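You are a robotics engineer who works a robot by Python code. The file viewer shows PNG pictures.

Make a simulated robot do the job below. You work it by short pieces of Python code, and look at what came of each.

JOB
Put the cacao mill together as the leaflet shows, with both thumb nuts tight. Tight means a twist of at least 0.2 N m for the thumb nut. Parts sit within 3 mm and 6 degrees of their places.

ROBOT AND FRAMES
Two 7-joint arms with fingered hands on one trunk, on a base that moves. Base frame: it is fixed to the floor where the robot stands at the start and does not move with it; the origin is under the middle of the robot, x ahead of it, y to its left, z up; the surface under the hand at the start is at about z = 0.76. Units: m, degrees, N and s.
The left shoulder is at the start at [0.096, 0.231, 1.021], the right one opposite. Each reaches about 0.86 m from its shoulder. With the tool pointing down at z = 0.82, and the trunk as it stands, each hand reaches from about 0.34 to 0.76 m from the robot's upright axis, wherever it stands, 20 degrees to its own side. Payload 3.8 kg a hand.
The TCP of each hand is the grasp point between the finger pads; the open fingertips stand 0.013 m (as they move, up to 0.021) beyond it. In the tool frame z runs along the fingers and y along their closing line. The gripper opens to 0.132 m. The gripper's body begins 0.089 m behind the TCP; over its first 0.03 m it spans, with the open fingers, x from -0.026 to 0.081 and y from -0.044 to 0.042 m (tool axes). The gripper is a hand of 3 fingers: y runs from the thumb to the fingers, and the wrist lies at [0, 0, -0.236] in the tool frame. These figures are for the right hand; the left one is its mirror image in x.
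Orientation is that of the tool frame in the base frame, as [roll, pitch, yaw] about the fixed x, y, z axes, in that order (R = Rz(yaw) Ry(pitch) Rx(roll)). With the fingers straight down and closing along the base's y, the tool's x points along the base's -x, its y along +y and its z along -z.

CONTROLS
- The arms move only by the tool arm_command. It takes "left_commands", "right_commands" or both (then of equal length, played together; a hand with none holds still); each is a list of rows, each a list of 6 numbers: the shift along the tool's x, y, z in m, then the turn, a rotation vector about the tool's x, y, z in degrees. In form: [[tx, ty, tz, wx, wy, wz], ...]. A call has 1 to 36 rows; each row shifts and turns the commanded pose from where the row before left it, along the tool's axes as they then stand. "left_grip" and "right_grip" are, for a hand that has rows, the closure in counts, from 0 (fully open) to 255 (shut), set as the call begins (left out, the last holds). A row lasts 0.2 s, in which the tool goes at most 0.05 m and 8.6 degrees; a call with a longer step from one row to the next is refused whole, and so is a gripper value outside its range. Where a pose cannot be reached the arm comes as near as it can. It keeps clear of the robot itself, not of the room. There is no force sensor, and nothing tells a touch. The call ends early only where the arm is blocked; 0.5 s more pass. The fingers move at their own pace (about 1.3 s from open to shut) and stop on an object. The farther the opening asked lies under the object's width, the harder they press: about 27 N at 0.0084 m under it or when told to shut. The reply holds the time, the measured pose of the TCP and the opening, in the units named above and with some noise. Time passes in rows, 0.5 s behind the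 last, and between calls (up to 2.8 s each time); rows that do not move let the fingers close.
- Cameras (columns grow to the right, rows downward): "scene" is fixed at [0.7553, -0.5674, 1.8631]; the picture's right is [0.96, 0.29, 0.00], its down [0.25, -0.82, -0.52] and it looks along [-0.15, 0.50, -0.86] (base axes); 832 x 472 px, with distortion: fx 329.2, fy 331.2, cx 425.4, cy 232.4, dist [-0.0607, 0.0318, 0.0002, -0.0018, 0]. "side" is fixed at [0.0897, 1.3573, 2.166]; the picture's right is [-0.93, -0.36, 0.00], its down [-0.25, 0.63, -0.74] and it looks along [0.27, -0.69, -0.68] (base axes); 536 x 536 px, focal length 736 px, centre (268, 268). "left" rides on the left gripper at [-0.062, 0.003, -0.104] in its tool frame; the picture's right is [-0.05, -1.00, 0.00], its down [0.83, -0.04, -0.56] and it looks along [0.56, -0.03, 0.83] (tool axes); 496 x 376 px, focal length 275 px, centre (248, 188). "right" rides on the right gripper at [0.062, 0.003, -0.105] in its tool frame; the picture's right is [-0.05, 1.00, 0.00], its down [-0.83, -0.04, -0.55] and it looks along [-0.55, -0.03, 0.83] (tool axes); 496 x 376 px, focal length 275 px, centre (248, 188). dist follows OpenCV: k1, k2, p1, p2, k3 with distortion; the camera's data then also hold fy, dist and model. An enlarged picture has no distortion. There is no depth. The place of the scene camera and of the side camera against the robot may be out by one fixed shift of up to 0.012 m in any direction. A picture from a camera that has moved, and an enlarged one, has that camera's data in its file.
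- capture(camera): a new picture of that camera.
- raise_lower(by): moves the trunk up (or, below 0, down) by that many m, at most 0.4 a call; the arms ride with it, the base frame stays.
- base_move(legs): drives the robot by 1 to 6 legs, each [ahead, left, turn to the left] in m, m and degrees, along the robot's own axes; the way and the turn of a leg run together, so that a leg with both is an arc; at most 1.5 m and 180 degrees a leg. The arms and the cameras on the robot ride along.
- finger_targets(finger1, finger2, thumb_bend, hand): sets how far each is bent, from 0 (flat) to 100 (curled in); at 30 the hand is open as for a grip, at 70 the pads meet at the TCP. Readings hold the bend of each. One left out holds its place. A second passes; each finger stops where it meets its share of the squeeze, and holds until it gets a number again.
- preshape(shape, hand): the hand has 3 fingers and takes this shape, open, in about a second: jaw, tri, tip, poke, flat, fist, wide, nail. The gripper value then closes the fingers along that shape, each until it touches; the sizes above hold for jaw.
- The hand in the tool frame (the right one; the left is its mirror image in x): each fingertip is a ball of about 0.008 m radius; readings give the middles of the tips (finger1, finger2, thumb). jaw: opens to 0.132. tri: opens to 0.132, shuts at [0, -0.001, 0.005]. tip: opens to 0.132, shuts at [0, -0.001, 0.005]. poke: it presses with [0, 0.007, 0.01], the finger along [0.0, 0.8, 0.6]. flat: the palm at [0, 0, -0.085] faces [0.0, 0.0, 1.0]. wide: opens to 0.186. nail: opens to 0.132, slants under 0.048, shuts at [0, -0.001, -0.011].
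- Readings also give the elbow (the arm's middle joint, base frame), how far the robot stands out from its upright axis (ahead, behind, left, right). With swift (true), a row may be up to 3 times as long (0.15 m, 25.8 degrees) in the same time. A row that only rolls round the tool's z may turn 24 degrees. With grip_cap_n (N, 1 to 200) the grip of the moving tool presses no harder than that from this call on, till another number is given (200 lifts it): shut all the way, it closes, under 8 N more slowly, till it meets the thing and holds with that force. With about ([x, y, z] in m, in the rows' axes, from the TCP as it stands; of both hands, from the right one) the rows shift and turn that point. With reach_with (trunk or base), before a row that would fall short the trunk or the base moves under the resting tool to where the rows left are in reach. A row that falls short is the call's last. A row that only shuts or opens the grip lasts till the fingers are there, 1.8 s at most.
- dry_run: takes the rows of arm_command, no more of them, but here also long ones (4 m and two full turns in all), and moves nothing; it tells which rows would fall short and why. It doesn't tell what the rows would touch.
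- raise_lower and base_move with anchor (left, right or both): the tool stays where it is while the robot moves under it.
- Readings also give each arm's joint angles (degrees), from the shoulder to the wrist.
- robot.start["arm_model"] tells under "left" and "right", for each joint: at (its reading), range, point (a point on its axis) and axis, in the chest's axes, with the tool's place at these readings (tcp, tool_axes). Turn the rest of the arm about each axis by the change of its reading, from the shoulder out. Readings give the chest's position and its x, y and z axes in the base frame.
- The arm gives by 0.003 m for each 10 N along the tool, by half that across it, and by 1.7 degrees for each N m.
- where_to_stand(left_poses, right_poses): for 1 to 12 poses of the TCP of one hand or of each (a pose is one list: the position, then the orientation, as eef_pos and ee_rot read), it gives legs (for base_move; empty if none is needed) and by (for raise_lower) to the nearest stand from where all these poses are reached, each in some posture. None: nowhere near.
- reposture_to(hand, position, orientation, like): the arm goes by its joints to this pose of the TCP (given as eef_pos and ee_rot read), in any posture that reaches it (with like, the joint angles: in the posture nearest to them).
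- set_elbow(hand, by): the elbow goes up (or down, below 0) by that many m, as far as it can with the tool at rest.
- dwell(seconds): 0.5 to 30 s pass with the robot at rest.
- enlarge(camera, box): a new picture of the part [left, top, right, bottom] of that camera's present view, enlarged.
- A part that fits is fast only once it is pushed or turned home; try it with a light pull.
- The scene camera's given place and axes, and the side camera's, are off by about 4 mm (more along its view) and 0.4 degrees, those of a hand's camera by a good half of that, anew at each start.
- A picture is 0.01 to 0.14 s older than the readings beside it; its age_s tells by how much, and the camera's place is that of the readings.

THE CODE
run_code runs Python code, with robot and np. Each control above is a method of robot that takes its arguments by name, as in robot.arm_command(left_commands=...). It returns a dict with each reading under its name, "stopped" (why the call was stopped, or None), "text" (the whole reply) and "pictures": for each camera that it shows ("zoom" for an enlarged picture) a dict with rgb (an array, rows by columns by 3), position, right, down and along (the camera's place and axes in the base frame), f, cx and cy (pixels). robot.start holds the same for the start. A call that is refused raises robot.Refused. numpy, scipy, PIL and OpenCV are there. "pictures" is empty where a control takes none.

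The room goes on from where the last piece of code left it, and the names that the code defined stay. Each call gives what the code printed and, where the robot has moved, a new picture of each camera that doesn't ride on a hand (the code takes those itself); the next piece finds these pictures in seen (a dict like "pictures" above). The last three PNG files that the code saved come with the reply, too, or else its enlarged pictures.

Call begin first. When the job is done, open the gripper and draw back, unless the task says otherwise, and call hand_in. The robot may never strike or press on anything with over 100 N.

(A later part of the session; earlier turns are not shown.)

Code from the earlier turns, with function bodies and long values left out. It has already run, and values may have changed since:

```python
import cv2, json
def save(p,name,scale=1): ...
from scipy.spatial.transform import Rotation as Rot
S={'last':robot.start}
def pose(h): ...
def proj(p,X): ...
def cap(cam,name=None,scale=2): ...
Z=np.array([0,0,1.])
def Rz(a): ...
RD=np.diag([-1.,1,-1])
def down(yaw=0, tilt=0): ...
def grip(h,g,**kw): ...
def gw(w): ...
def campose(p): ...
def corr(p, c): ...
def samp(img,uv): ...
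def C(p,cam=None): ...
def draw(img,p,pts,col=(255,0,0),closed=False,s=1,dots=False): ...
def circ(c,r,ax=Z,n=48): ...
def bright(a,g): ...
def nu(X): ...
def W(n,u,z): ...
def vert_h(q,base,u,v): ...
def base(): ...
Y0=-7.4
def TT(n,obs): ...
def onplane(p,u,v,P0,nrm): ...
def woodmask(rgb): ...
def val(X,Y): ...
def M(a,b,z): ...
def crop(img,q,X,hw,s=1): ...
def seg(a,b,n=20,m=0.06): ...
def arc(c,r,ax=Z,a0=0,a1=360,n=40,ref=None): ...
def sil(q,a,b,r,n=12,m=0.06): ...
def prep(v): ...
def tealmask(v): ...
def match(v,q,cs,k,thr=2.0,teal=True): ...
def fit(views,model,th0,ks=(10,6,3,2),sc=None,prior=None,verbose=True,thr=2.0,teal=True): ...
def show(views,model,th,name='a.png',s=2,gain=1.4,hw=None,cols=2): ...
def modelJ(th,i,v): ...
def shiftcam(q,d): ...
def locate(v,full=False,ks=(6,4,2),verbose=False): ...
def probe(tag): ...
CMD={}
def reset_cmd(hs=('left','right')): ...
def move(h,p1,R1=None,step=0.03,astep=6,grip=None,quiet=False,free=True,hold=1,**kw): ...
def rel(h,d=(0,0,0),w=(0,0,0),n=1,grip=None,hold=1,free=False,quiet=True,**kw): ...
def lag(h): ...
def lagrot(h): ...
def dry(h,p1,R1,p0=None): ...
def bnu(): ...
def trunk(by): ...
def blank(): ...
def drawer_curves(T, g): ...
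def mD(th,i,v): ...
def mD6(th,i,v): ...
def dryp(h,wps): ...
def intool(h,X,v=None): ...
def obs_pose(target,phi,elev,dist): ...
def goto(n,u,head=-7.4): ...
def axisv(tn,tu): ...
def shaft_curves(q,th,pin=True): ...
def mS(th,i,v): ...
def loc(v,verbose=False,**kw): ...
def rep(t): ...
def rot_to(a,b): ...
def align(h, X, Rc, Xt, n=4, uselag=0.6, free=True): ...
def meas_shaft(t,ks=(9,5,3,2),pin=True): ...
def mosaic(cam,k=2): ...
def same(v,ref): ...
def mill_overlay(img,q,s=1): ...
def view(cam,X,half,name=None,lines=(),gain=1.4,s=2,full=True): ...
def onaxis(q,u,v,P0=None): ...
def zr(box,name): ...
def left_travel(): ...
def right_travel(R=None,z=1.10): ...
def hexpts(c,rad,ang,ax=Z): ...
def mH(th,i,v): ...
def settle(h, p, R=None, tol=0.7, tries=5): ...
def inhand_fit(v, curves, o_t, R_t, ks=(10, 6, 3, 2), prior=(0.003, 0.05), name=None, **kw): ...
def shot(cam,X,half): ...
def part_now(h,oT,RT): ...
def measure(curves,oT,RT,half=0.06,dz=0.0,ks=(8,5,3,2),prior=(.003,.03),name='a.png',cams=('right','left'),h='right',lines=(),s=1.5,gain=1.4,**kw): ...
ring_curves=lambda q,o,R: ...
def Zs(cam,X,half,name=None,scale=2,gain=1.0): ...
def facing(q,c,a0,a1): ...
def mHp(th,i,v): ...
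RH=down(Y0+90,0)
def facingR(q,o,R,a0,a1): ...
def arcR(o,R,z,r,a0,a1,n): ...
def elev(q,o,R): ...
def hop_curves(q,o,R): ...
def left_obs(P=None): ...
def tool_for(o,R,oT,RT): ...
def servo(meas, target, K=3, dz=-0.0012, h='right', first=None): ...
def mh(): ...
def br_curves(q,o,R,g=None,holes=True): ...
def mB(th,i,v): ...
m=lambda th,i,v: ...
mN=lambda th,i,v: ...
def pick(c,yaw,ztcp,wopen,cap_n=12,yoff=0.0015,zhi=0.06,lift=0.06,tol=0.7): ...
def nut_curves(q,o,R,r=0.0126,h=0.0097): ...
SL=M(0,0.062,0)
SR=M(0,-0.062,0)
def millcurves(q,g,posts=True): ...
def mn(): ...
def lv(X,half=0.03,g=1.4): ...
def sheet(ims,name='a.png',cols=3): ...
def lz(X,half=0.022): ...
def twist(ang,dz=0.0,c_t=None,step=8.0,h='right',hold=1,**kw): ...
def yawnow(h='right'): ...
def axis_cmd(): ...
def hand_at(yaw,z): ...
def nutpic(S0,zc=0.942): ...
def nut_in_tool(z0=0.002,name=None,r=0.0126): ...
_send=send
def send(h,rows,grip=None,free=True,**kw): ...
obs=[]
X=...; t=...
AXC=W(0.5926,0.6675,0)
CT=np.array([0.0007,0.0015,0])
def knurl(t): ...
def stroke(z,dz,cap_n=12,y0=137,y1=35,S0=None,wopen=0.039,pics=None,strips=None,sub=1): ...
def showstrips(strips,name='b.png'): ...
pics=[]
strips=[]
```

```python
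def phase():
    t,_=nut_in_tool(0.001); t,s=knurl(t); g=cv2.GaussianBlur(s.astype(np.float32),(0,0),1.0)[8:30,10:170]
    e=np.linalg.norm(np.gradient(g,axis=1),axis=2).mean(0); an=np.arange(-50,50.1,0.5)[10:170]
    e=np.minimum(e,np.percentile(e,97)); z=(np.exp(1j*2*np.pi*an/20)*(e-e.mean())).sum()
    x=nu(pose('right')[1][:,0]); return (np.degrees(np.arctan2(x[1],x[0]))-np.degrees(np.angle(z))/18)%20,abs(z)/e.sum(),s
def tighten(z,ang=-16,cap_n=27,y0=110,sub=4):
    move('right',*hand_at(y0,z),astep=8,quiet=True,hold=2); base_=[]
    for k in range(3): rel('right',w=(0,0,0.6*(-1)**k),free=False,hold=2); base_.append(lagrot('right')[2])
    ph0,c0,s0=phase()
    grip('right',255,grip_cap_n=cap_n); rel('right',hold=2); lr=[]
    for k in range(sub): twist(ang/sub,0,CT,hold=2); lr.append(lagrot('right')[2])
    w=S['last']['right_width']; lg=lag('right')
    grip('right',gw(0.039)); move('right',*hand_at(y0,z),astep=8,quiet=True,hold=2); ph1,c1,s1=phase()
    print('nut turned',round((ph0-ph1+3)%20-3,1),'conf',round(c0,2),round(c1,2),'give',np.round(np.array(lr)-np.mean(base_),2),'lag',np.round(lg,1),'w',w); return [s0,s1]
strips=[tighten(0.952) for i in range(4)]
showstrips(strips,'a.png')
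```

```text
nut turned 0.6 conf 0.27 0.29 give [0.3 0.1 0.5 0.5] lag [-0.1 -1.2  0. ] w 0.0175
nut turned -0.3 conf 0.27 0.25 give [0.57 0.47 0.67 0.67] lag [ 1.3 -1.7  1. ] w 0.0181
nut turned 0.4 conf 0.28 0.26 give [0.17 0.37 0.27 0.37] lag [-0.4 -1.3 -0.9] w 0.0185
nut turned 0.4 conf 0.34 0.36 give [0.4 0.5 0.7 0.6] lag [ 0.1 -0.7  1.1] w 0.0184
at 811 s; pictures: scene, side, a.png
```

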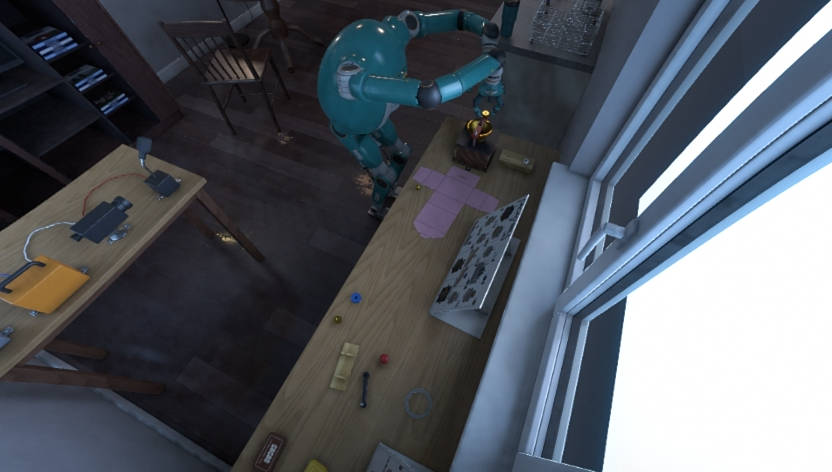

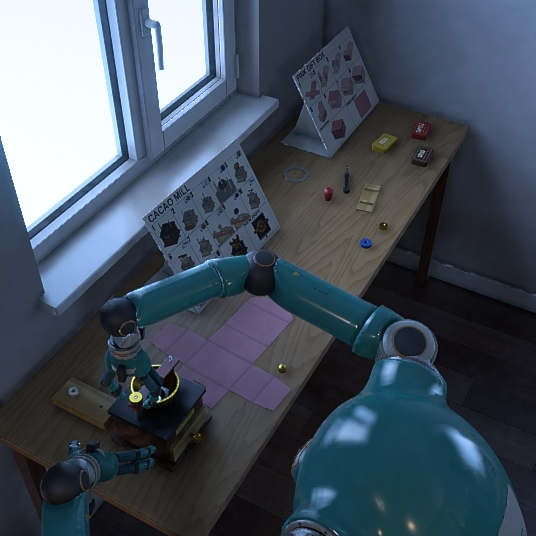

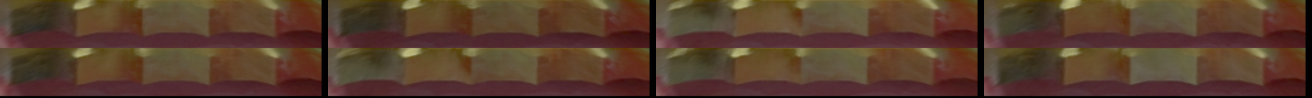

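```python
strips=[tighten(0.9515,ang=-48,cap_n=200,y0=115,sub=8) for i in range(2)]
showstrips(strips,'a.png')
v=nutpic(SL); save(v['img'],'b.png',1.3)
```

```text
nut turned 15.0 conf 0.29 0.26 give [-0.17  0.03  0.13  0.53  0.43  0.33  0.53 -0.07] lag [ 0.2 -2.1 -0.1] w 0.0195
nut turned 7.7 conf 0.31 0.3 give [ 0.27  0.47  0.67  0.57  0.27 -0.03  0.47  0.27] lag [-1.3 -5.4 -0.5] w 0.0182
at 840 s; pictures: scene, side, a.png, b.png
```

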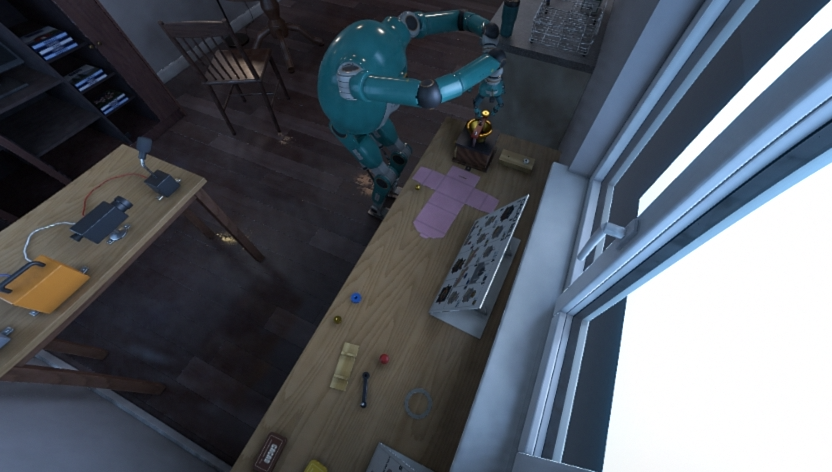

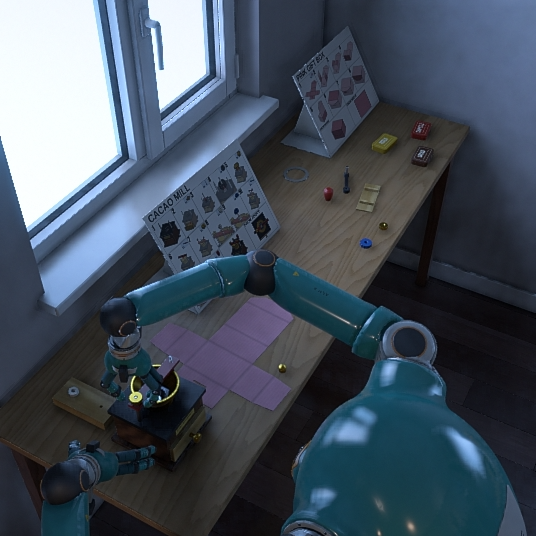

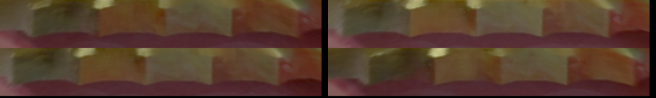

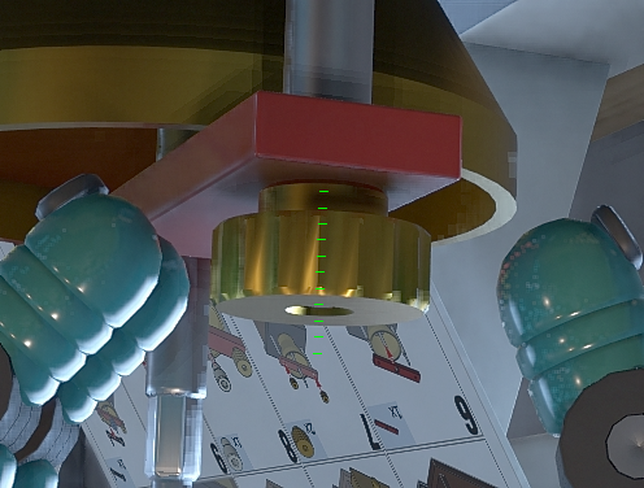

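```python
def camR():
    p=cap('right'); U,_,Vt=np.linalg.svd(campose(p)[1]); return U@Vt
def tighten(z,ang=-24,cap_n=200,y0=110):
    move('right',*hand_at(y0,z),astep=8,quiet=True,hold=2)
    ph0,c0,s0=phase(); Ra=camR()
    grip('right',255,grip_cap_n=cap_n); rel('right',hold=3); Rb=camR()
    twist(ang,0,CT,step=4,hold=3); R1=camR(); p1=pose('right')[0]; w=S['last']['right_width']; ft=S['last']['right_fingertips']
    grip('right',gw(0.039)); rel('right',hold=1); R2=camR(); p2=pose('right')[0]
    sb=np.degrees(nu(Rot.from_matrix(R1@R2.T).as_rotvec())); g0=np.degrees(nu(Rot.from_matrix(Rb@Ra.T).as_rotvec()))
    move('right',*hand_at(y0,z),astep=8,quiet=True,hold=2); ph1,c1,s1=phase()
    print('nut turned',round((ph0-ph1+3)%20-3,1),'springback deg',np.round(sb,2),'= N m',round(sb[2]/1.7,2),'shift mm',np.round(nu(p1-p2)*1000,1),'on closing',np.round(g0,2),'w',w); return [s0,s1]
strips=[tighten(0.9515,ang=a) for i,a in enumerate([-16,-24,-32,-32])]
blank()
```

```text
nut turned -0.1 springback deg [0.04 0.05 0.55] = N m 0.32 shift mm [ 0.1  0.2 -0.1] on closing [0.11 0.07 0.09] w 0.0187
nut turned 2.7 springback deg [-0.02  0.1   0.21] = N m 0.12 shift mm [ 1.9 -2.3  0. ] on closing [-0.04  0.04 -0.07] w 0.0179
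nut turned 0.4 springback deg [-0.14  0.08  0.1 ] = N m 0.06 shift mm [-0.5 -2.6  1.2] on closing [-0.02  0.08 -0.04] w 0.0195
nut turned 0.9 springback deg [-0.02  0.14  0.21] = N m 0.12 shift mm [-0.7 -3.3 -0.2] on closing [ 0.03  0.08 -0.09] w 0.0179
at 873 s; pictures: scene, side, a.png
```

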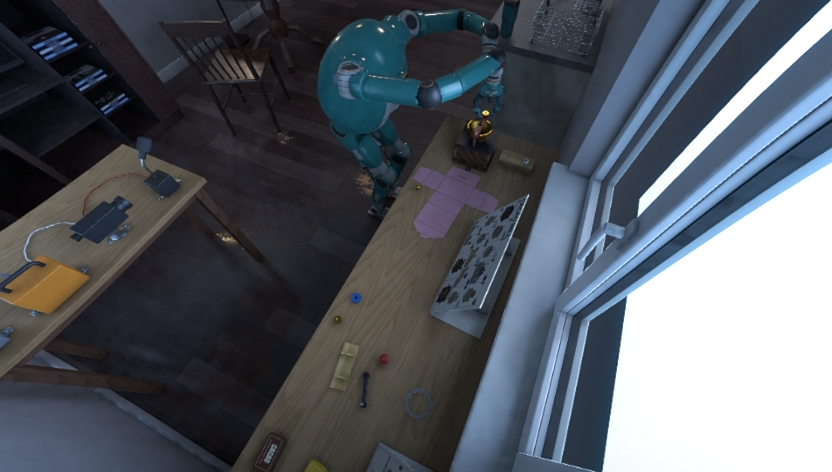

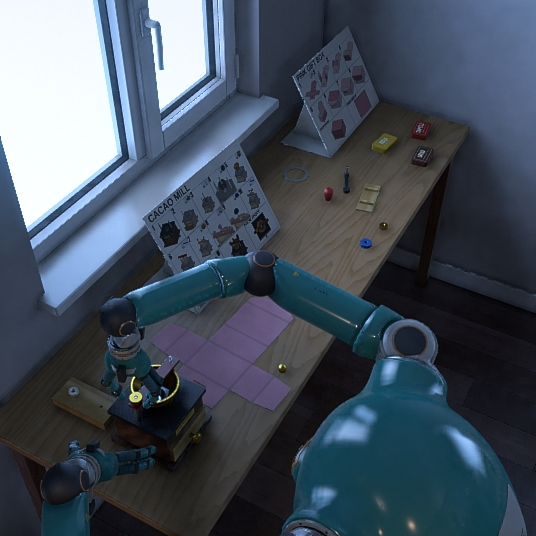

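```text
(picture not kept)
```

```python
rel('right',(0,0,0.09),n=9,free=True)
left_travel(); right_travel(down(Y0+60,0))
goto(0.0,-0.16)
move('right',W(0.42,-0.305,0.88),down(Y0+60,-8),grip=gw(0.06),hold=3)
n1=Zs('right',W(0.423,-0.30,0.77),0.035,None)
move('right',W(0.423,-0.33,0.81),down(Y0+90,20),step=0.015,hold=3)
n2=Zs('right',W(0.423,-0.30,0.768),0.035,None)
save(np.hstack([bright(n1['rgb'],1.3),bright(n2['rgb'],1.3)]),'a.png',1.3)
```

```text
base [ 0.0018 -0.1626] -7.3 stopped None t 888.1
right at [ 0.4192 -0.3059  0.8794] err [-0.8 -0.9 -0.6] [ 0.1  0.  -0.2] J [109, 60, -79, 116, 97, -90, -69] w 0.0597
right at [ 0.4221 -0.3307  0.8109] err [-0.9 -0.7  0.9] [-0.  -0.3 -0.2] J [88, 79, -75, 122, 93, -57, -118] w 0.0597
at 893 s; pictures: scene, side, a.png
```

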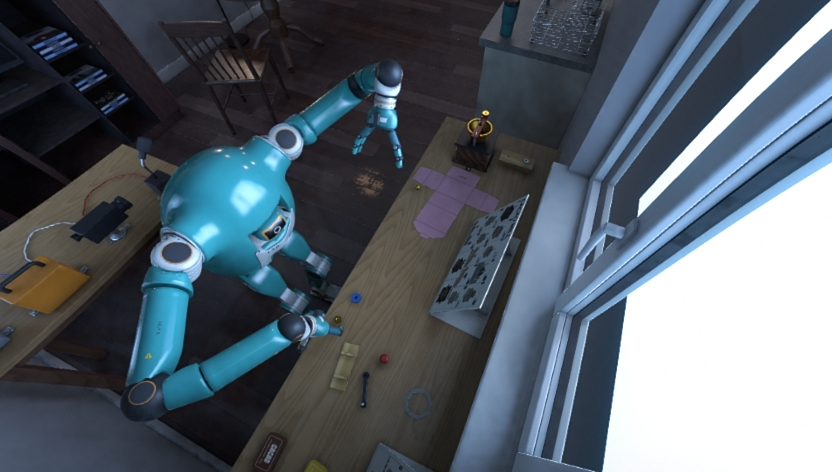

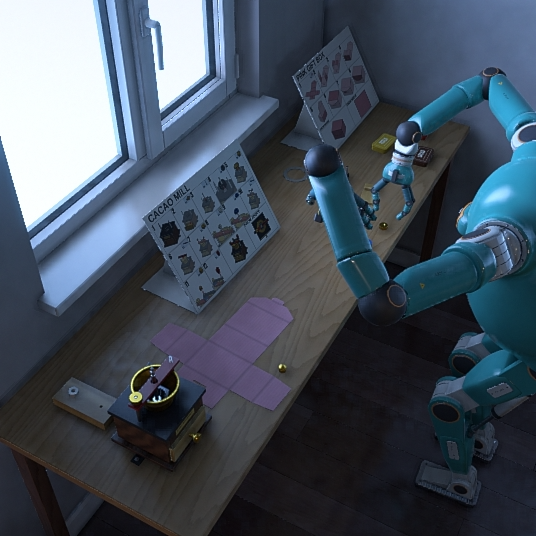

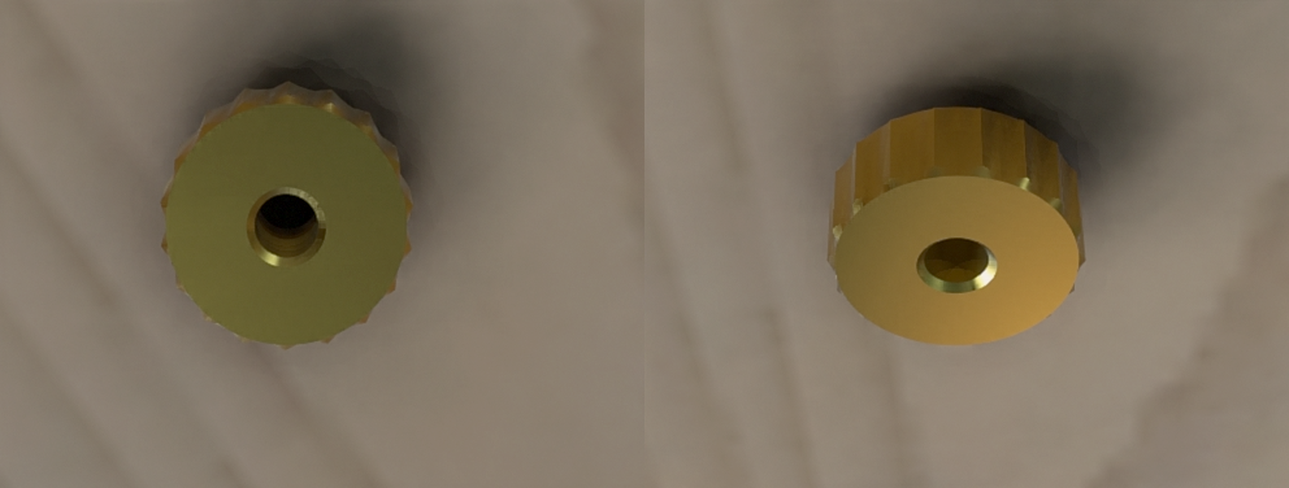

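```python
q1,q2=C(n1),C(n2)
c=TT('c',[(q1,287,226,1.3),(q2,957-645,265,1.3)])
tN=fit([n1,n2],mN,[*nu(c),0.0126,0.0041],ks=(8,5,3)); print(tN)
pick(tN,90,tN[2],0.045,cap_n=12)
oT,_=nut_in_tool(0.0); print(oT*1000); RT=RD.copy()
right_travel(RH,1.09)
goto(0.04,0.62)
p,Rt=tool_for(SR+Z*1.03,Rz(Y0+90),oT,RD.copy())
move('right',p,Rt,step=0.02)
OBS=obs_pose(SR+Z*0.945,38,12,0.33)
left_obs()
move('right',p-Z*0.057,Rt,step=0.008,hold=2)
o,R=measure(nut_curves,oT,RT,0.036,-0.01,ks=(22,14,9,5,3),prior=(.003,.001))
```

```text
c [ 0.4241 -0.3048  0.7757] [0.39 0.39]
fit: n [75, 67] med px [0.98, 0.96]
[ 0.4241 -0.3048  0.7757  0.013   0.0037]
right settled [ 0.  -0.3  0.1] 0
right at [ 0.4258 -0.3052  0.7758] lag [ 0.1 -0.3  0.1] w 0.0174
[[0.0121, 0.015, 0.0047], [-0.012, 0.0183, 0.0047], [-0.0001, -0.0167, 0.0039]]
right at [ 0.4259 -0.3068  0.8363] lag [ 0.1 -1.6  1. ] w 0.0177
[-2.331   1.2332 -1.6739]
base [0.0375 0.6174] -7.5 stopped None t 911.2
right at [0.5929 0.5414 1.0282] err [-1.4 -0.3 -0.1] [-0.  -0.  -0.1] J [125, 46, -73, 76, 104, -100, -121] w 0.0165
right at [0.5943 0.5405 0.9713] err [-0.  -1.1 -0. ] [-0.  -0.1 -0.1] J [119, 46, -75, 80, 101, -94, -119] w 0.0165
fit: n [63, 29] med px [0.6, 0.67]
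part [ -0.18 -62.84 971.48] tilt [-0.1  -0.02] yaw 89.9 | fit moved [-0.9  2.  -1.2] [ 0. -0.  0.] lag [-0.  -0.7  0. ] camshift [array([ 0.7, -1.7, -0.3]), array([-0.7,  1.2,  0.2])]
at 919 s; pictures: scene, side, a.png
```

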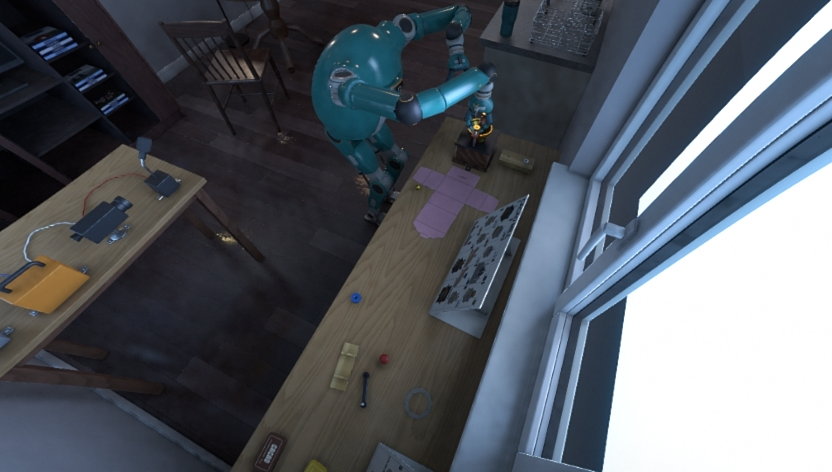

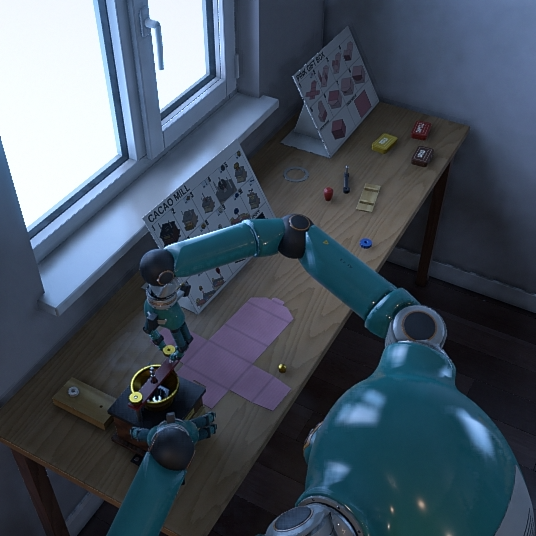

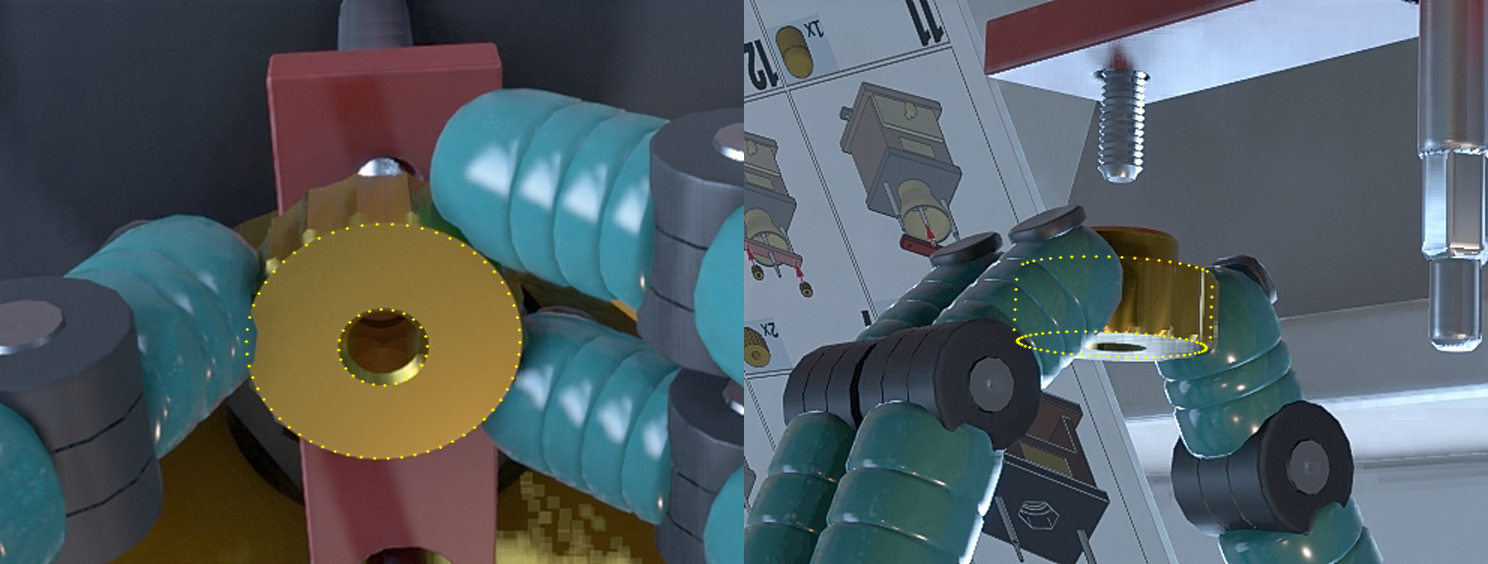

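```python
def mn():
    o,R=measure(nut_curves,oT,RT,0.036,-0.01,ks=(22,14,9,5,3),prior=(.003,.001),name=None,verbose=False); return o-Z*0.014
servo(mn,SR,K=3,dz=-0.002,first=o-Z*0.014)
ims=[]
for d in [0.003,0.003,0.003,0.003,0.002,0.0015]:
    rel('right',(0,0,-d),n=2,hold=2,quiet=False); ims.append(lv(SR+Z*0.947))
    if lag('right')[2]>2.0: break
sheet(ims)
```

```text
off [-0.18 -0.84] z 0.9575 -> step [0.18 0.84]
part [ -0.36 -62.08 969.29] tilt [-0.   -0.02] yaw 89.9 | fit moved [-0.8 -1.5 -2. ] [ 0. -0. -0.] lag [-0.   1.   1.3] camshift [array([ 0.3, -0. , -1. ]), array([-0.7,  1.2,  0.2])]
  off [-0.36 -0.08] z 0.9553 -> step [0.18 0.04]
part [  0.14 -62.79 967.69] tilt [-0.11 -0.01] yaw 89.9 | fit moved [-0.4  0.1 -2.9] [ 0. -0.  0.] lag [-0.7 -0.8  1.6] camshift [array([ 0.8, -0.4,  0. ]), array([-0.7,  1.2,  0.2])]
  off [ 0.14 -0.79] z 0.9537 -> step [-0.05  0.26]
right at [0.5944 0.542  0.9629] lag [-0.3 -0.4  0.6] w 0.0164
right at [0.595  0.5412 0.9597] lag [ 0.3 -1.1  0.4] w 0.0164
right at [0.5938 0.5414 0.9557] lag [-0.9 -1.  -0.6] w 0.0164
right at [0.5951 0.5426 0.9547] lag [0.3 0.2 1.4] w 0.0163
right at [0.5952 0.5426 0.9542] lag [0.4 0.2 2.9] w 0.0163
at 926 s; pictures: scene, side, a.png
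```

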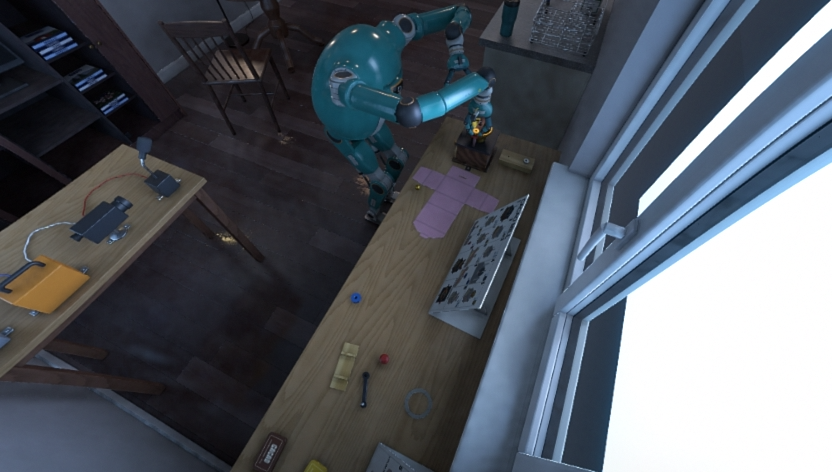

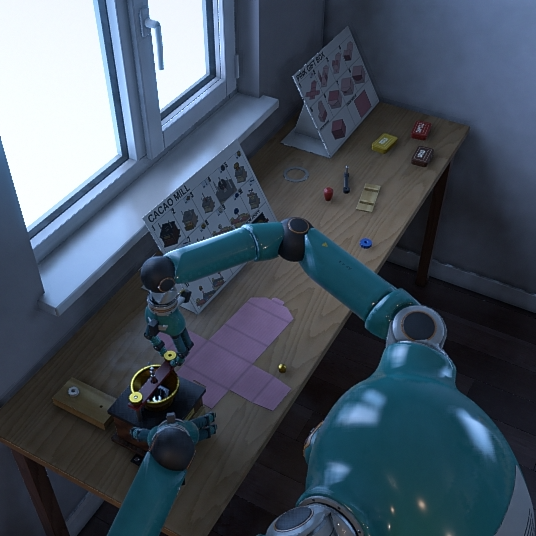

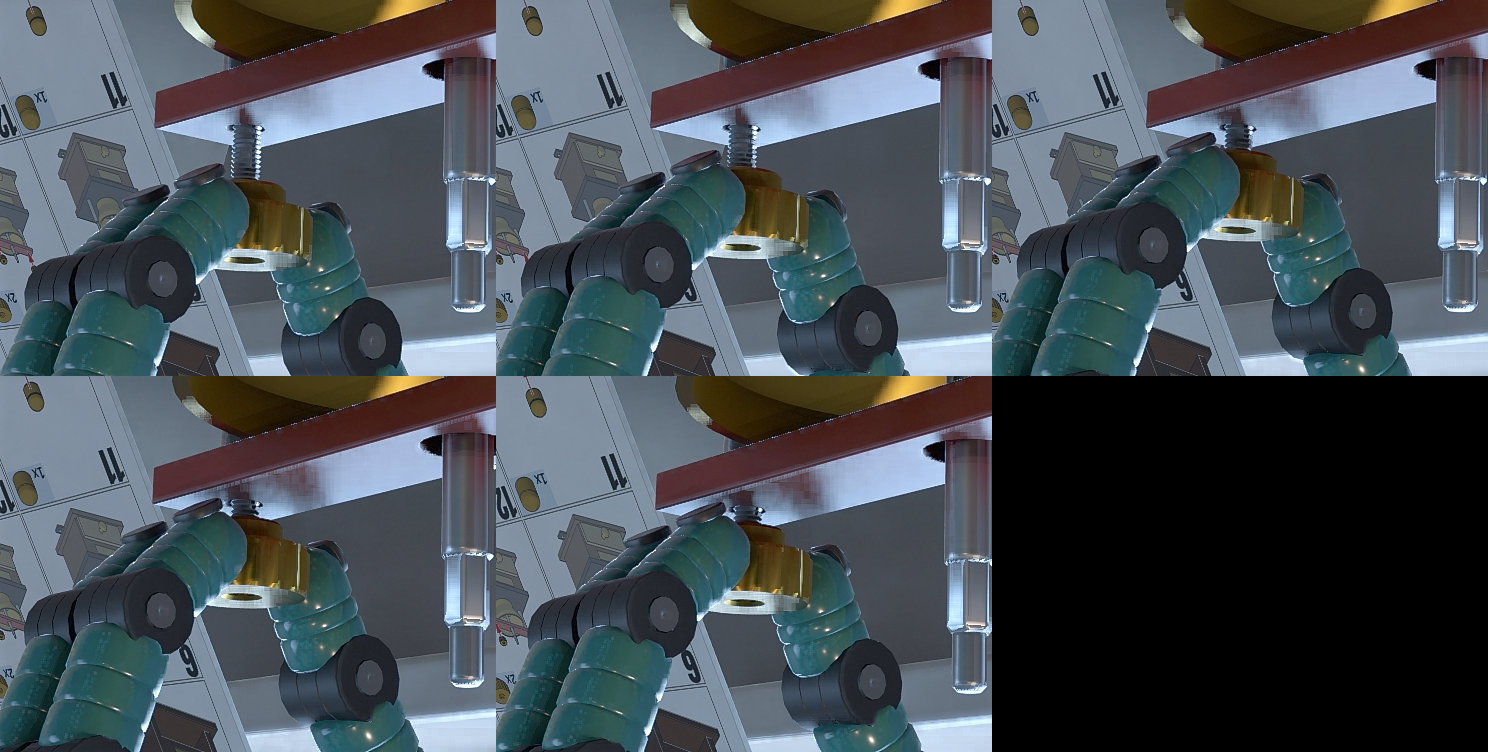

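```python
rel('right',(0,0,0.0012))
t,_=nut_in_tool(-0.001); print(t*1000)
twist(-52,-0.0002,t); print(lag('right'))
rel('right',(0,0,0.0015),hold=1); grip('right',gw(0.040)); rel('right',hold=2)
t,X=nut_in_tool(0.0); AXC=X*[1,1,0]; obs=[]
for yaw in [60,95,130,95]:
    move('right',*hand_at(yaw,0.956),astep=8,quiet=True,hold=2); t,X=nut_in_tool(0.001); obs.append(X); print(yaw,np.round(t*1000,1),nu(X))
AXC=np.mean(obs,0)*[1,1,0]; print(nu(AXC))
pics=[]
for i in range(6): stroke(0.9552-0.00028*i,-0.0005,S0=SR,pics=pics if i%3==0 else None,y0=135,y1=37)
grip('right',gw(0.039)); move('right',*hand_at(95,0.954),astep=8,quiet=True,hold=2); pics.append(nutpic(SR))
sheet([p['img'][40:300] for p in pics])
```

```text
[-1.7434  4.8609 -1.5469]
[-0.8311  0.9486  1.7166]
60 [-0.8  2.   1.8] [0.5914 0.5427 0.9555]
95 [ 0.4  0.7 -1.4] [0.5927 0.5433 0.9559]
130 [1.9 0.1 0.4] [0.5936 0.5434 0.9555]
95 [0.2 0.1 0. ] [0.5925 0.5431 0.9561]
[0.5925 0.5431 0.    ]
z 0.9542 lag [-0.8 -1.3 -0.6] rot [-0.01] w 0.019 0.0188
z 0.9544 lag [ 0.2 -0.9 -0.2] rot [0.0] w 0.0196 0.0199
z 0.9545 lag [-1.6  0.4  0.1] rot [0.04] w 0.0188 0.0178
z 0.9529 lag [-0.9 -0.  -0.9] rot [-0.07] w 0.0191 0.0191
z 0.9542 lag [-1.8 -1.2  0.7] rot [-0.37] w 0.0203 0.0183
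z 0.9541 lag [-1.5 -0.3  1.1] rot [-0.08] w 0.0169 0.0168
at 998 s; pictures: scene, side, a.png
```

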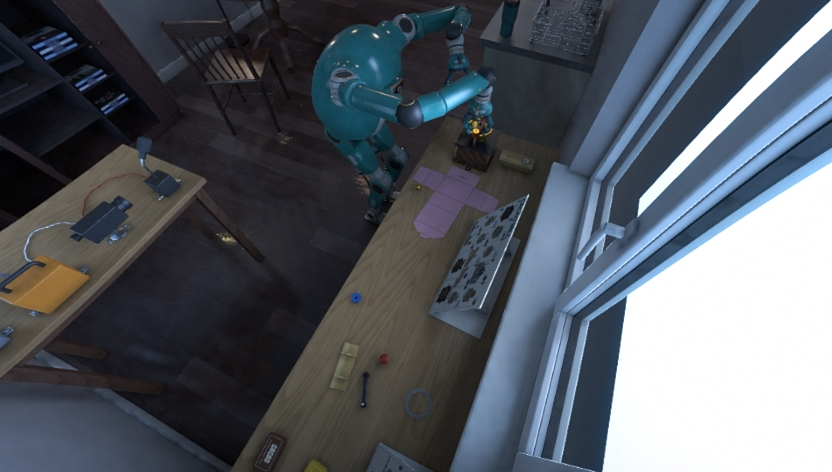

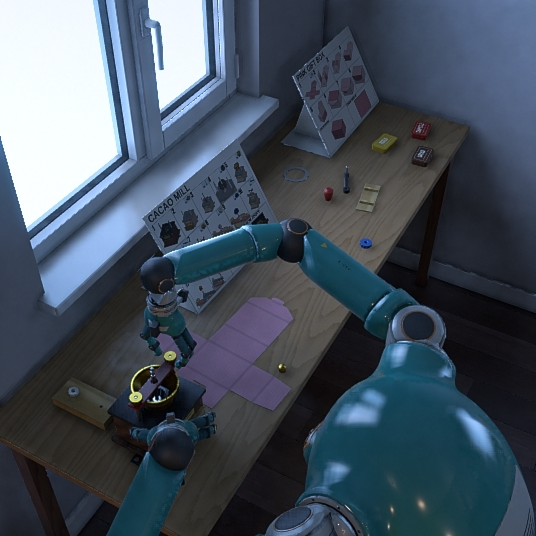

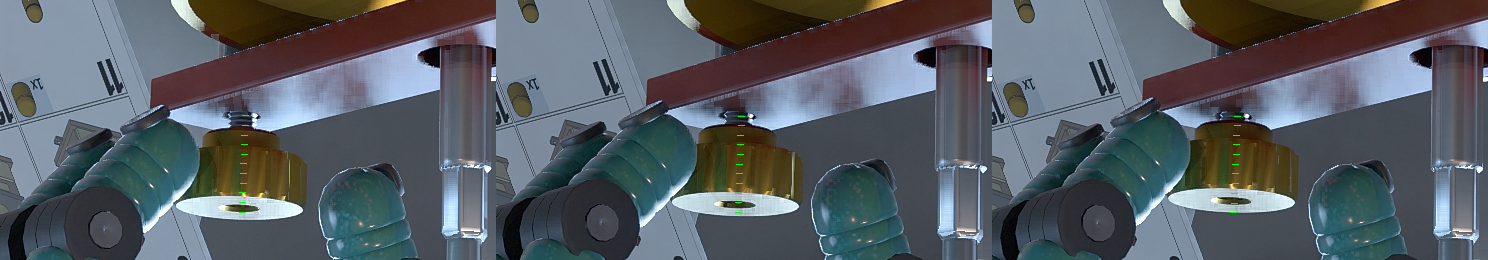

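```python
pics=[]
for i in range(8): stroke(0.9540-0.00026*i,-0.0004,S0=SR,pics=pics if i in(4,6,7) else None,y0=135,y1=37)
grip('right',gw(0.039)); move('right',*hand_at(95,0.952),astep=8,quiet=True,hold=2); pics.append(nutpic(SR))
sheet([p['img'][40:300] for p in pics],cols=2)
```

```text
z 0.953 lag [-0.7 -0.1 -0.5] rot [-0.03] w 0.0166 0.0145
z 0.9533 lag [-0.8 -1.1 -0.1] rot [0.01] w 0.0174 0.0164
z 0.9527 lag [-0.8 -0.1 -0.5] rot [0.0] w 0.0168 0.0173
z 0.9516 lag [-0.6  0.7 -1.4] rot [-0.17] w 0.0185 0.0184
z 0.9517 lag [-1.8 -1.  -0.8] rot [-0.21] w 0.019 0.0188
z 0.9509 lag [-0.4  0.5 -1.6] rot [-0.14] w 0.0191 0.0187
z 0.9521 lag [-1.6 -1.1  0.3] rot [-0.44] w 0.0187 0.0182
z 0.9515 lag [ 0.7 -0.8 -0. ] rot [0.11] w 0.0193 0.0186
at 1079 s; pictures: scene, side, a.png
```

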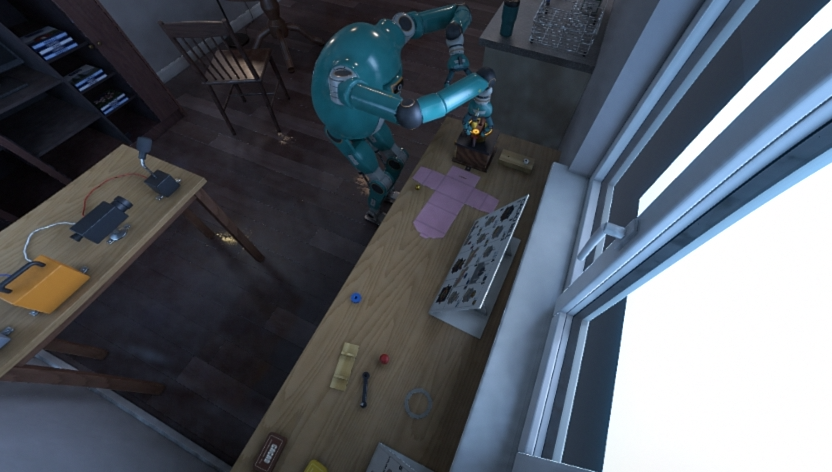

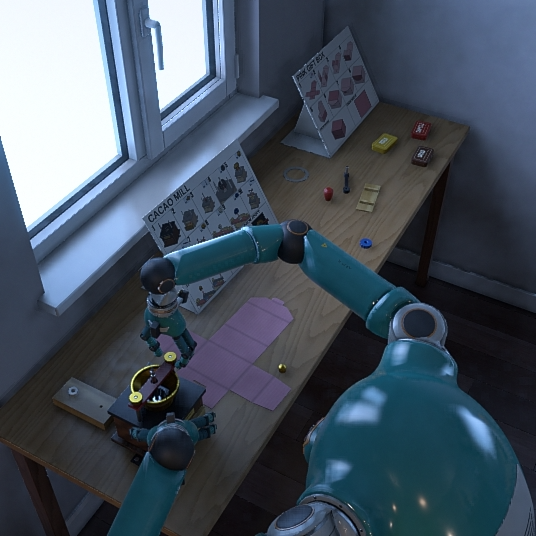

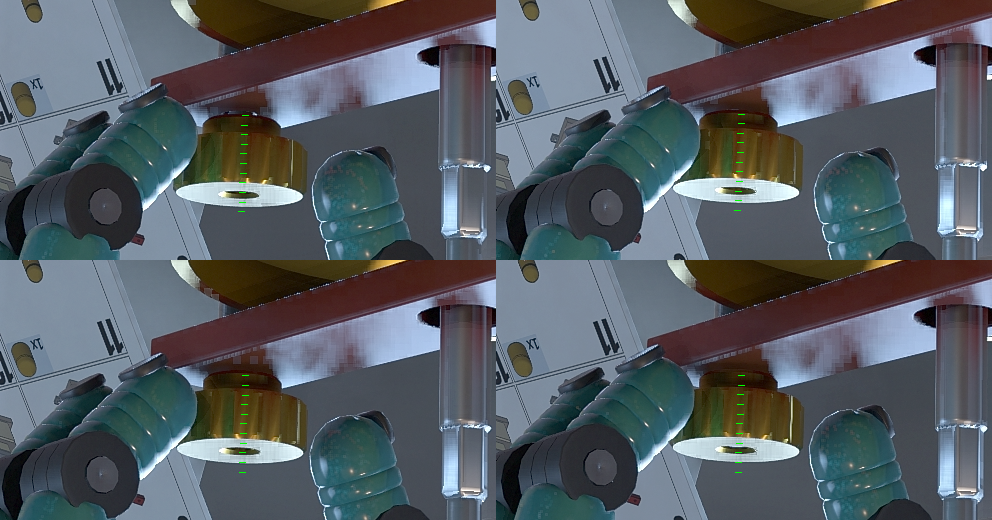

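```python
for a in [-14,-36,-36,-36,-14]: tighten(0.9518,ang=a)
blank()
```

```text
nut turned 10.0 springback deg [ 0.02  0.06 -0.19] = N m -0.11 shift mm [ 1.1  0.2 -1. ] on closing [-0.02 -0.04 -0.14] w 0.0186
nut turned 16.6 springback deg [ 0.05  0.14 -0.07] = N m -0.04 shift mm [-1.2 -0.1 -0.2] on closing [-0.01  0.05  0.04] w 0.017
nut turned 13.2 springback deg [0.   0.1  0.16] = N m 0.09 shift mm [-0.1 -0.1  0. ] on closing [0.05 0.14 0.06] w 0.0195
nut turned 8.7 springback deg [-0.   -0.06  0.18] = N m 0.11 shift mm [-1.8 -0.2 -0.3] on closing [-0.04 -0.1  -0.2 ] w 0.0205
nut turned 6.8 springback deg [ 0.03 -0.01  0.39] = N m 0.23 shift mm [ 0.1 -0.1 -0.1] on closing [-0.09  0.14 -0.05] w 0.0194
at 1120 s; pictures: scene, side, a.png
```

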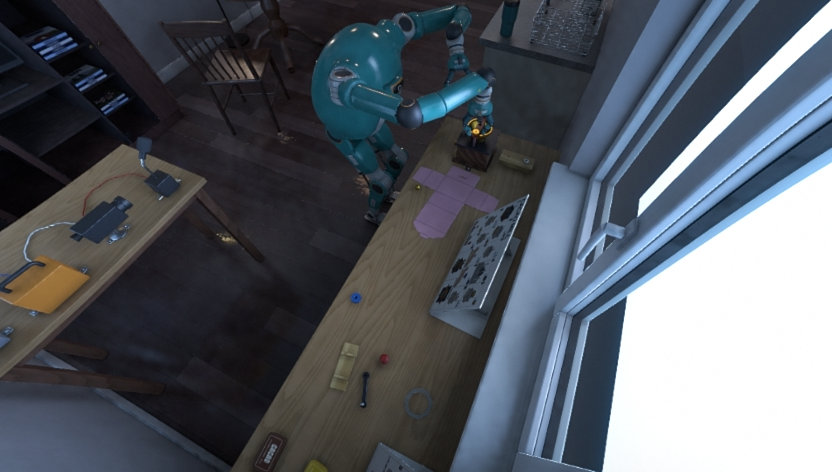

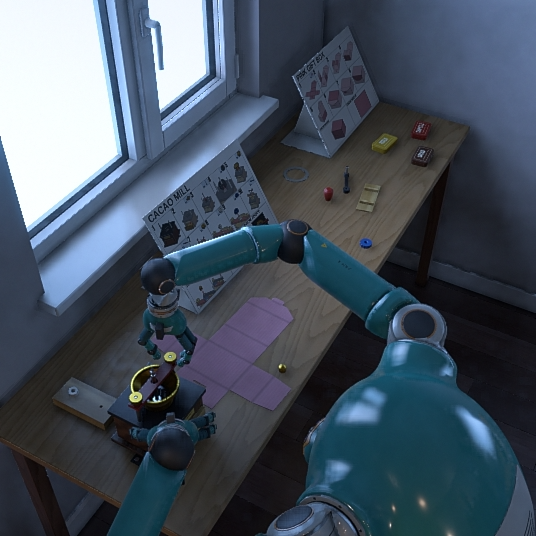

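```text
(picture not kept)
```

```python
for a in [-18,-18,-20,-20,-20,-16]: tighten(0.9515,ang=a)
blank()
```

```text
nut turned 6.9 springback deg [ 0.03 -0.01  0.38] = N m 0.22 shift mm [ 0.1  0.4 -1.8] on closing [-0.15  0.08 -0.06] w 0.0205
nut turned 2.4 springback deg [-0.03  0.05  0.1 ] = N m 0.06 shift mm [ 0.3 -2.7  0.2] on closing [-0.06 -0.05 -0.04] w 0.0188
nut turned 2.1 springback deg [-0.12  0.24  0.28] = N m 0.17 shift mm [ 1.  -3.1 -0.8] on closing [0.01 0.04 0.06] w 0.019
nut turned 0.5 springback deg [-0.01  0.07  0.17] = N m 0.1 shift mm [ 0.2 -3.6  1. ] on closing [0.   0.04 0.03] w 0.0197
nut turned 0.4 springback deg [-0.14  0.08  0.09] = N m 0.05 shift mm [ 1.3 -2.8 -1.2] on closing [-0.03  0.05  0.04] w 0.016
nut turned -0.2 springback deg [-0.14  0.15  0.16] = N m 0.09 shift mm [ 1.6 -1.   0.3] on closing [-0.02  0.06  0.09] w 0.0172
at 1167 s; pictures: scene, side, a.png
```

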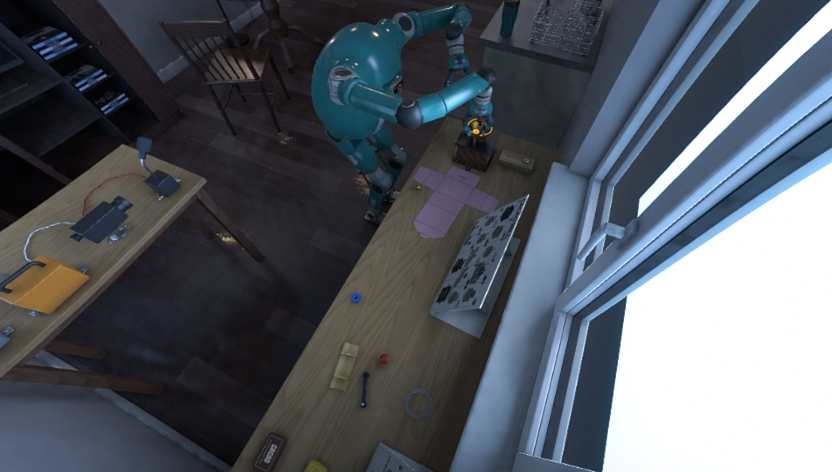

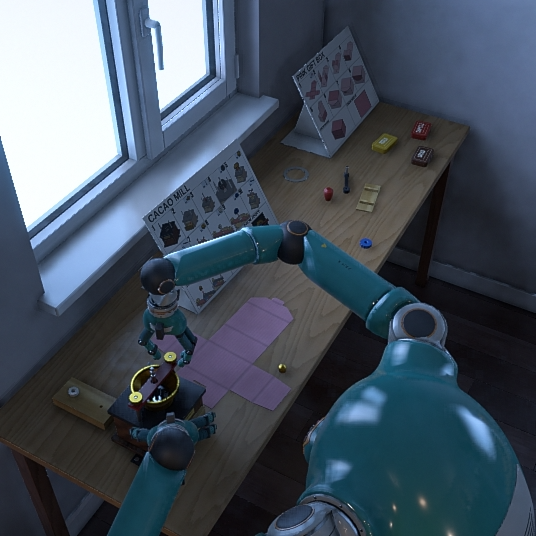

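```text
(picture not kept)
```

```python
obs=[]
for yaw in [110,100,110]:
    move('right',*hand_at(yaw,0.9515),astep=8,quiet=True,hold=2); t,X=nut_in_tool(0.001); obs.append(X); print(yaw,np.round(t*1000,1),nu(X))
for a in [-8,-8,-11,-11,-13,-13]: tighten(0.9512,ang=a)
blank()
```

```text
110 [0.3 1.8 1.1] [0.5921 0.543  0.9516]
100 [0.4 1.6 0.2] [0.5923 0.5431 0.9525]
110 [-0.1  1.   0.6] [0.5928 0.5438 0.9516]
nut turned 0.5 springback deg [ 0.09 -0.1   0.05] = N m 0.03 shift mm [ 1.7 -0.5 -1. ] on closing [ 0.04 -0.01  0.09] w 0.0184
nut turned 1.4 springback deg [0.17 0.13 0.32] = N m 0.19 shift mm [0.1 2.  0.3] on closing [-0.05 -0.07 -0.01] w 0.019
nut turned 3.1 springback deg [0.   0.01 0.34] = N m 0.2 shift mm [-0.3  2.1 -0.7] on closing [0.   0.03 0.05] w 0.019
nut turned 3.2 springback deg [-0.14  0.1   0.85] = N m 0.5 shift mm [ 1.6  1.2 -0.2] on closing [0.   0.06 0.03] w 0.0185
nut turned 4.2 springback deg [-0.08 -0.03  0.45] = N m 0.26 shift mm [ 0.6 -0.4  0.1] on closing [ 0.12  0.14 -0.04] w 0.0187
nut turned 2.5 springback deg [-0.04  0.21  0.43] = N m 0.25 shift mm [-0.1 -0.7 -0.1] on closing [-0.02  0.02 -0.04] w 0.0192
at 1212 s; pictures: scene, side, a.png
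```

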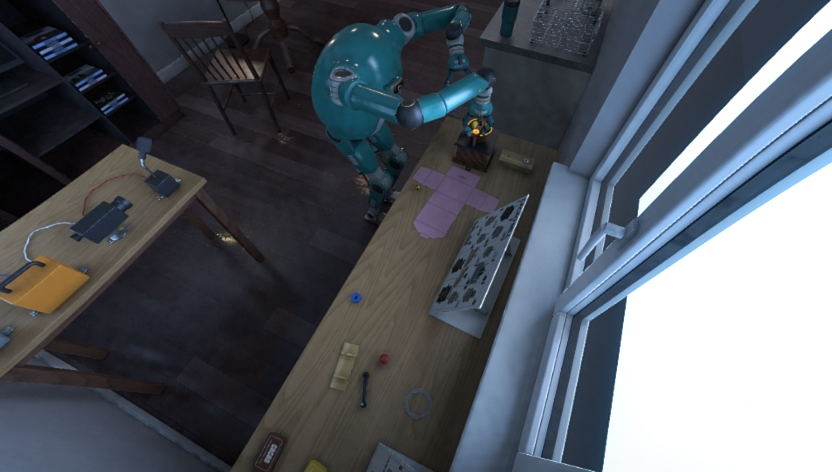

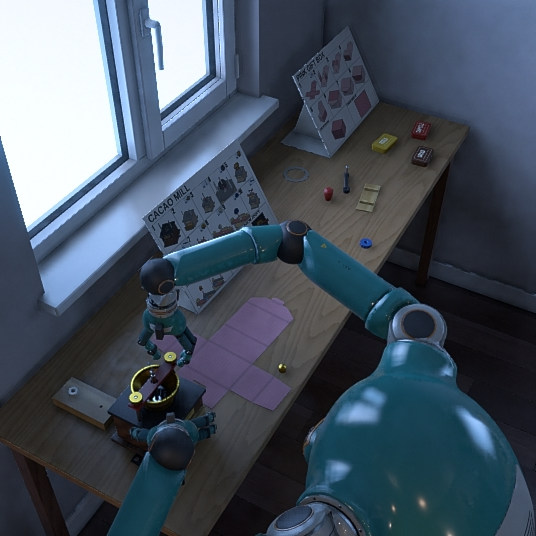

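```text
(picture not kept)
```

```python
for a in [-12]*8: tighten(0.9510,ang=a)
blank()
```

```text
nut turned 0.1 springback deg [-0.21  0.04  0.24] = N m 0.14 shift mm [ 1.8  0.  -1. ] on closing [-0.02  0.02 -0.06] w 0.019
nut turned 0.6 springback deg [0.04 0.02 0.33] = N m 0.2 shift mm [ 0.3 -0.8  0. ] on closing [-0.01  0.1  -0.02] w 0.0196
nut turned -0.2 springback deg [0.12 0.08 0.47] = N m 0.28 shift mm [ 0.  -0.3  0.8] on closing [-0.06  0.1  -0.03] w 0.0204
nut turned 0.3 springback deg [-0.01  0.04  0.25] = N m 0.15 shift mm [ 0.2 -0.2 -0.1] on closing [-0.04  0.11 -0.05] w 0.0197
nut turned 0.3 springback deg [0.14 0.18 0.27] = N m 0.16 shift mm [ 0.  -0.1 -0.1] on closing [-0.04 -0.09 -0.04] w 0.018
nut turned 0.4 springback deg [0.02 0.11 0.27] = N m 0.16 shift mm [ 0.2 -0.4 -0.1] on closing [-0.06  0.02  0.27] w 0.0185
nut turned 0.6 springback deg [0.02 0.1  0.37] = N m 0.22 shift mm [-0.1 -0.   0.1] on closing [-0.03  0.05 -0.05] w 0.0191
nut turned 0.4 springback deg [-0.05  0.03  0.34] = N m 0.2 shift mm [-0.2  0.9 -0.5] on closing [ 0.    0.01 -0.15] w 0.0175
at 1272 s; pictures: scene, side, a.png
```

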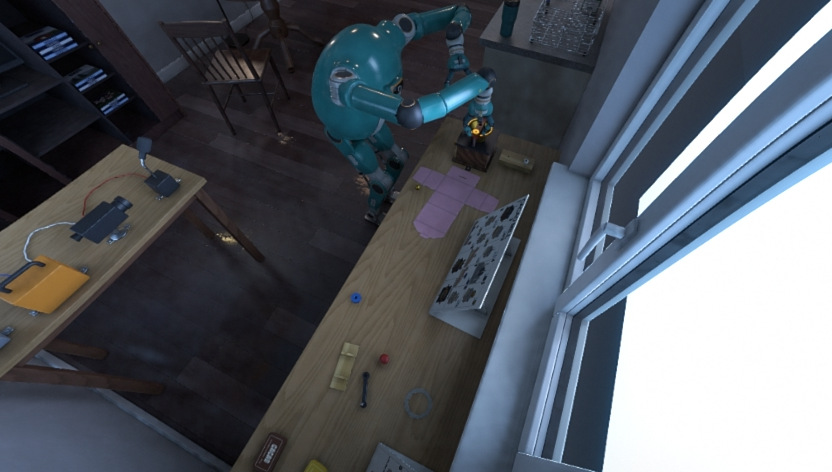

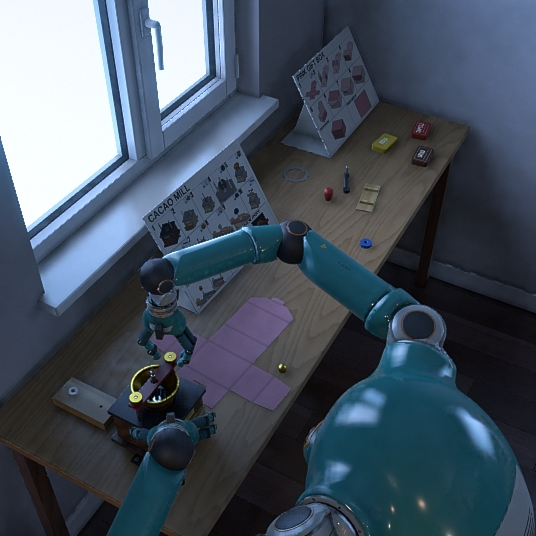

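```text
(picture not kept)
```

```python
def tighten2(z,ang=-16,step=8,y0=110,ct=None,pre=4):
    move('right',*hand_at(y0,z),astep=8,quiet=True,hold=2)
    ph0,c0,s0=phase()
    grip('right',255,grip_cap_n=200); rel('right',hold=pre); w0=S['last']['right_width']; t,_=nut_in_tool(0.001)
    if step>8.5: send('right',[[0,0,0,0,0,-ang]],None,False)
    else: twist(ang,0,t,step=step,hold=0)
    R1=camR(); p1=pose('right')[0]; tt=S['last']['t']
    rel('right',hold=4); R1b=camR()
    grip('right',gw(0.039)); rel('right',hold=1); R2=camR(); p2=pose('right')[0]
    f=lambda R:np.degrees(nu(Rot.from_matrix(R@R2.T).as_rotvec()))[2]/1.7
    move('right',*hand_at(y0,z),astep=8,quiet=True,hold=2); ph1,c1,s1=phase()
    print('ang',ang,'step',step,'turned',round((ph0-ph1+3)%20-3,1),'torque at once',round(f(R1),2),'later',round(f(R1b),2),'shift',np.round(nu(p1-p2)*1000,1),'w',w0,'t',np.round(t*1000,1))
for a,s in [(-16,8),(-16,8),(-16,20),(-16,20),(-20,20),(-12,20)]: tighten2(0.9513,a,s)
blank()
```

```text
ang -16 step 8 turned 0.7 torque at once 0.21 later 0.27 shift [-1.7  0.3 -0.5] w 0.0183 t [ 0.4  1.3 -0.9]
ang -16 step 8 turned 0.5 torque at once 0.32 later 0.33 shift [-0.2 -0.7 -1.3] w 0.0195 t [ 0.5  1.8 -2.2]
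ang -16 step 20 turned -0.4 torque at once 0.1 later 0.16 shift [ 0.9 -2.3 -0.6] w 0.0196 t [-0.6  2.6 -1.8]
ang -16 step 20 turned 0.3 torque at once 0.1 later 0.24 shift [ 0.6 -0.8 -1.1] w 0.0187 t [ 0.7  1.1 -0.1]
ang -20 step 20 turned 1.8 torque at once 0.3 later 0.35 shift [-0.2 -0.7  0.5] w 0.0206 t [ 1.   1.5 -2.1]
ang -12 step 20 turned 1.1 torque at once 0.04 later 0.09 shift [ 2.  -1.2  0.4] w 0.0181 t [0.5 2.1 0.6]
at 1320 s; pictures: scene, side, a.png
```

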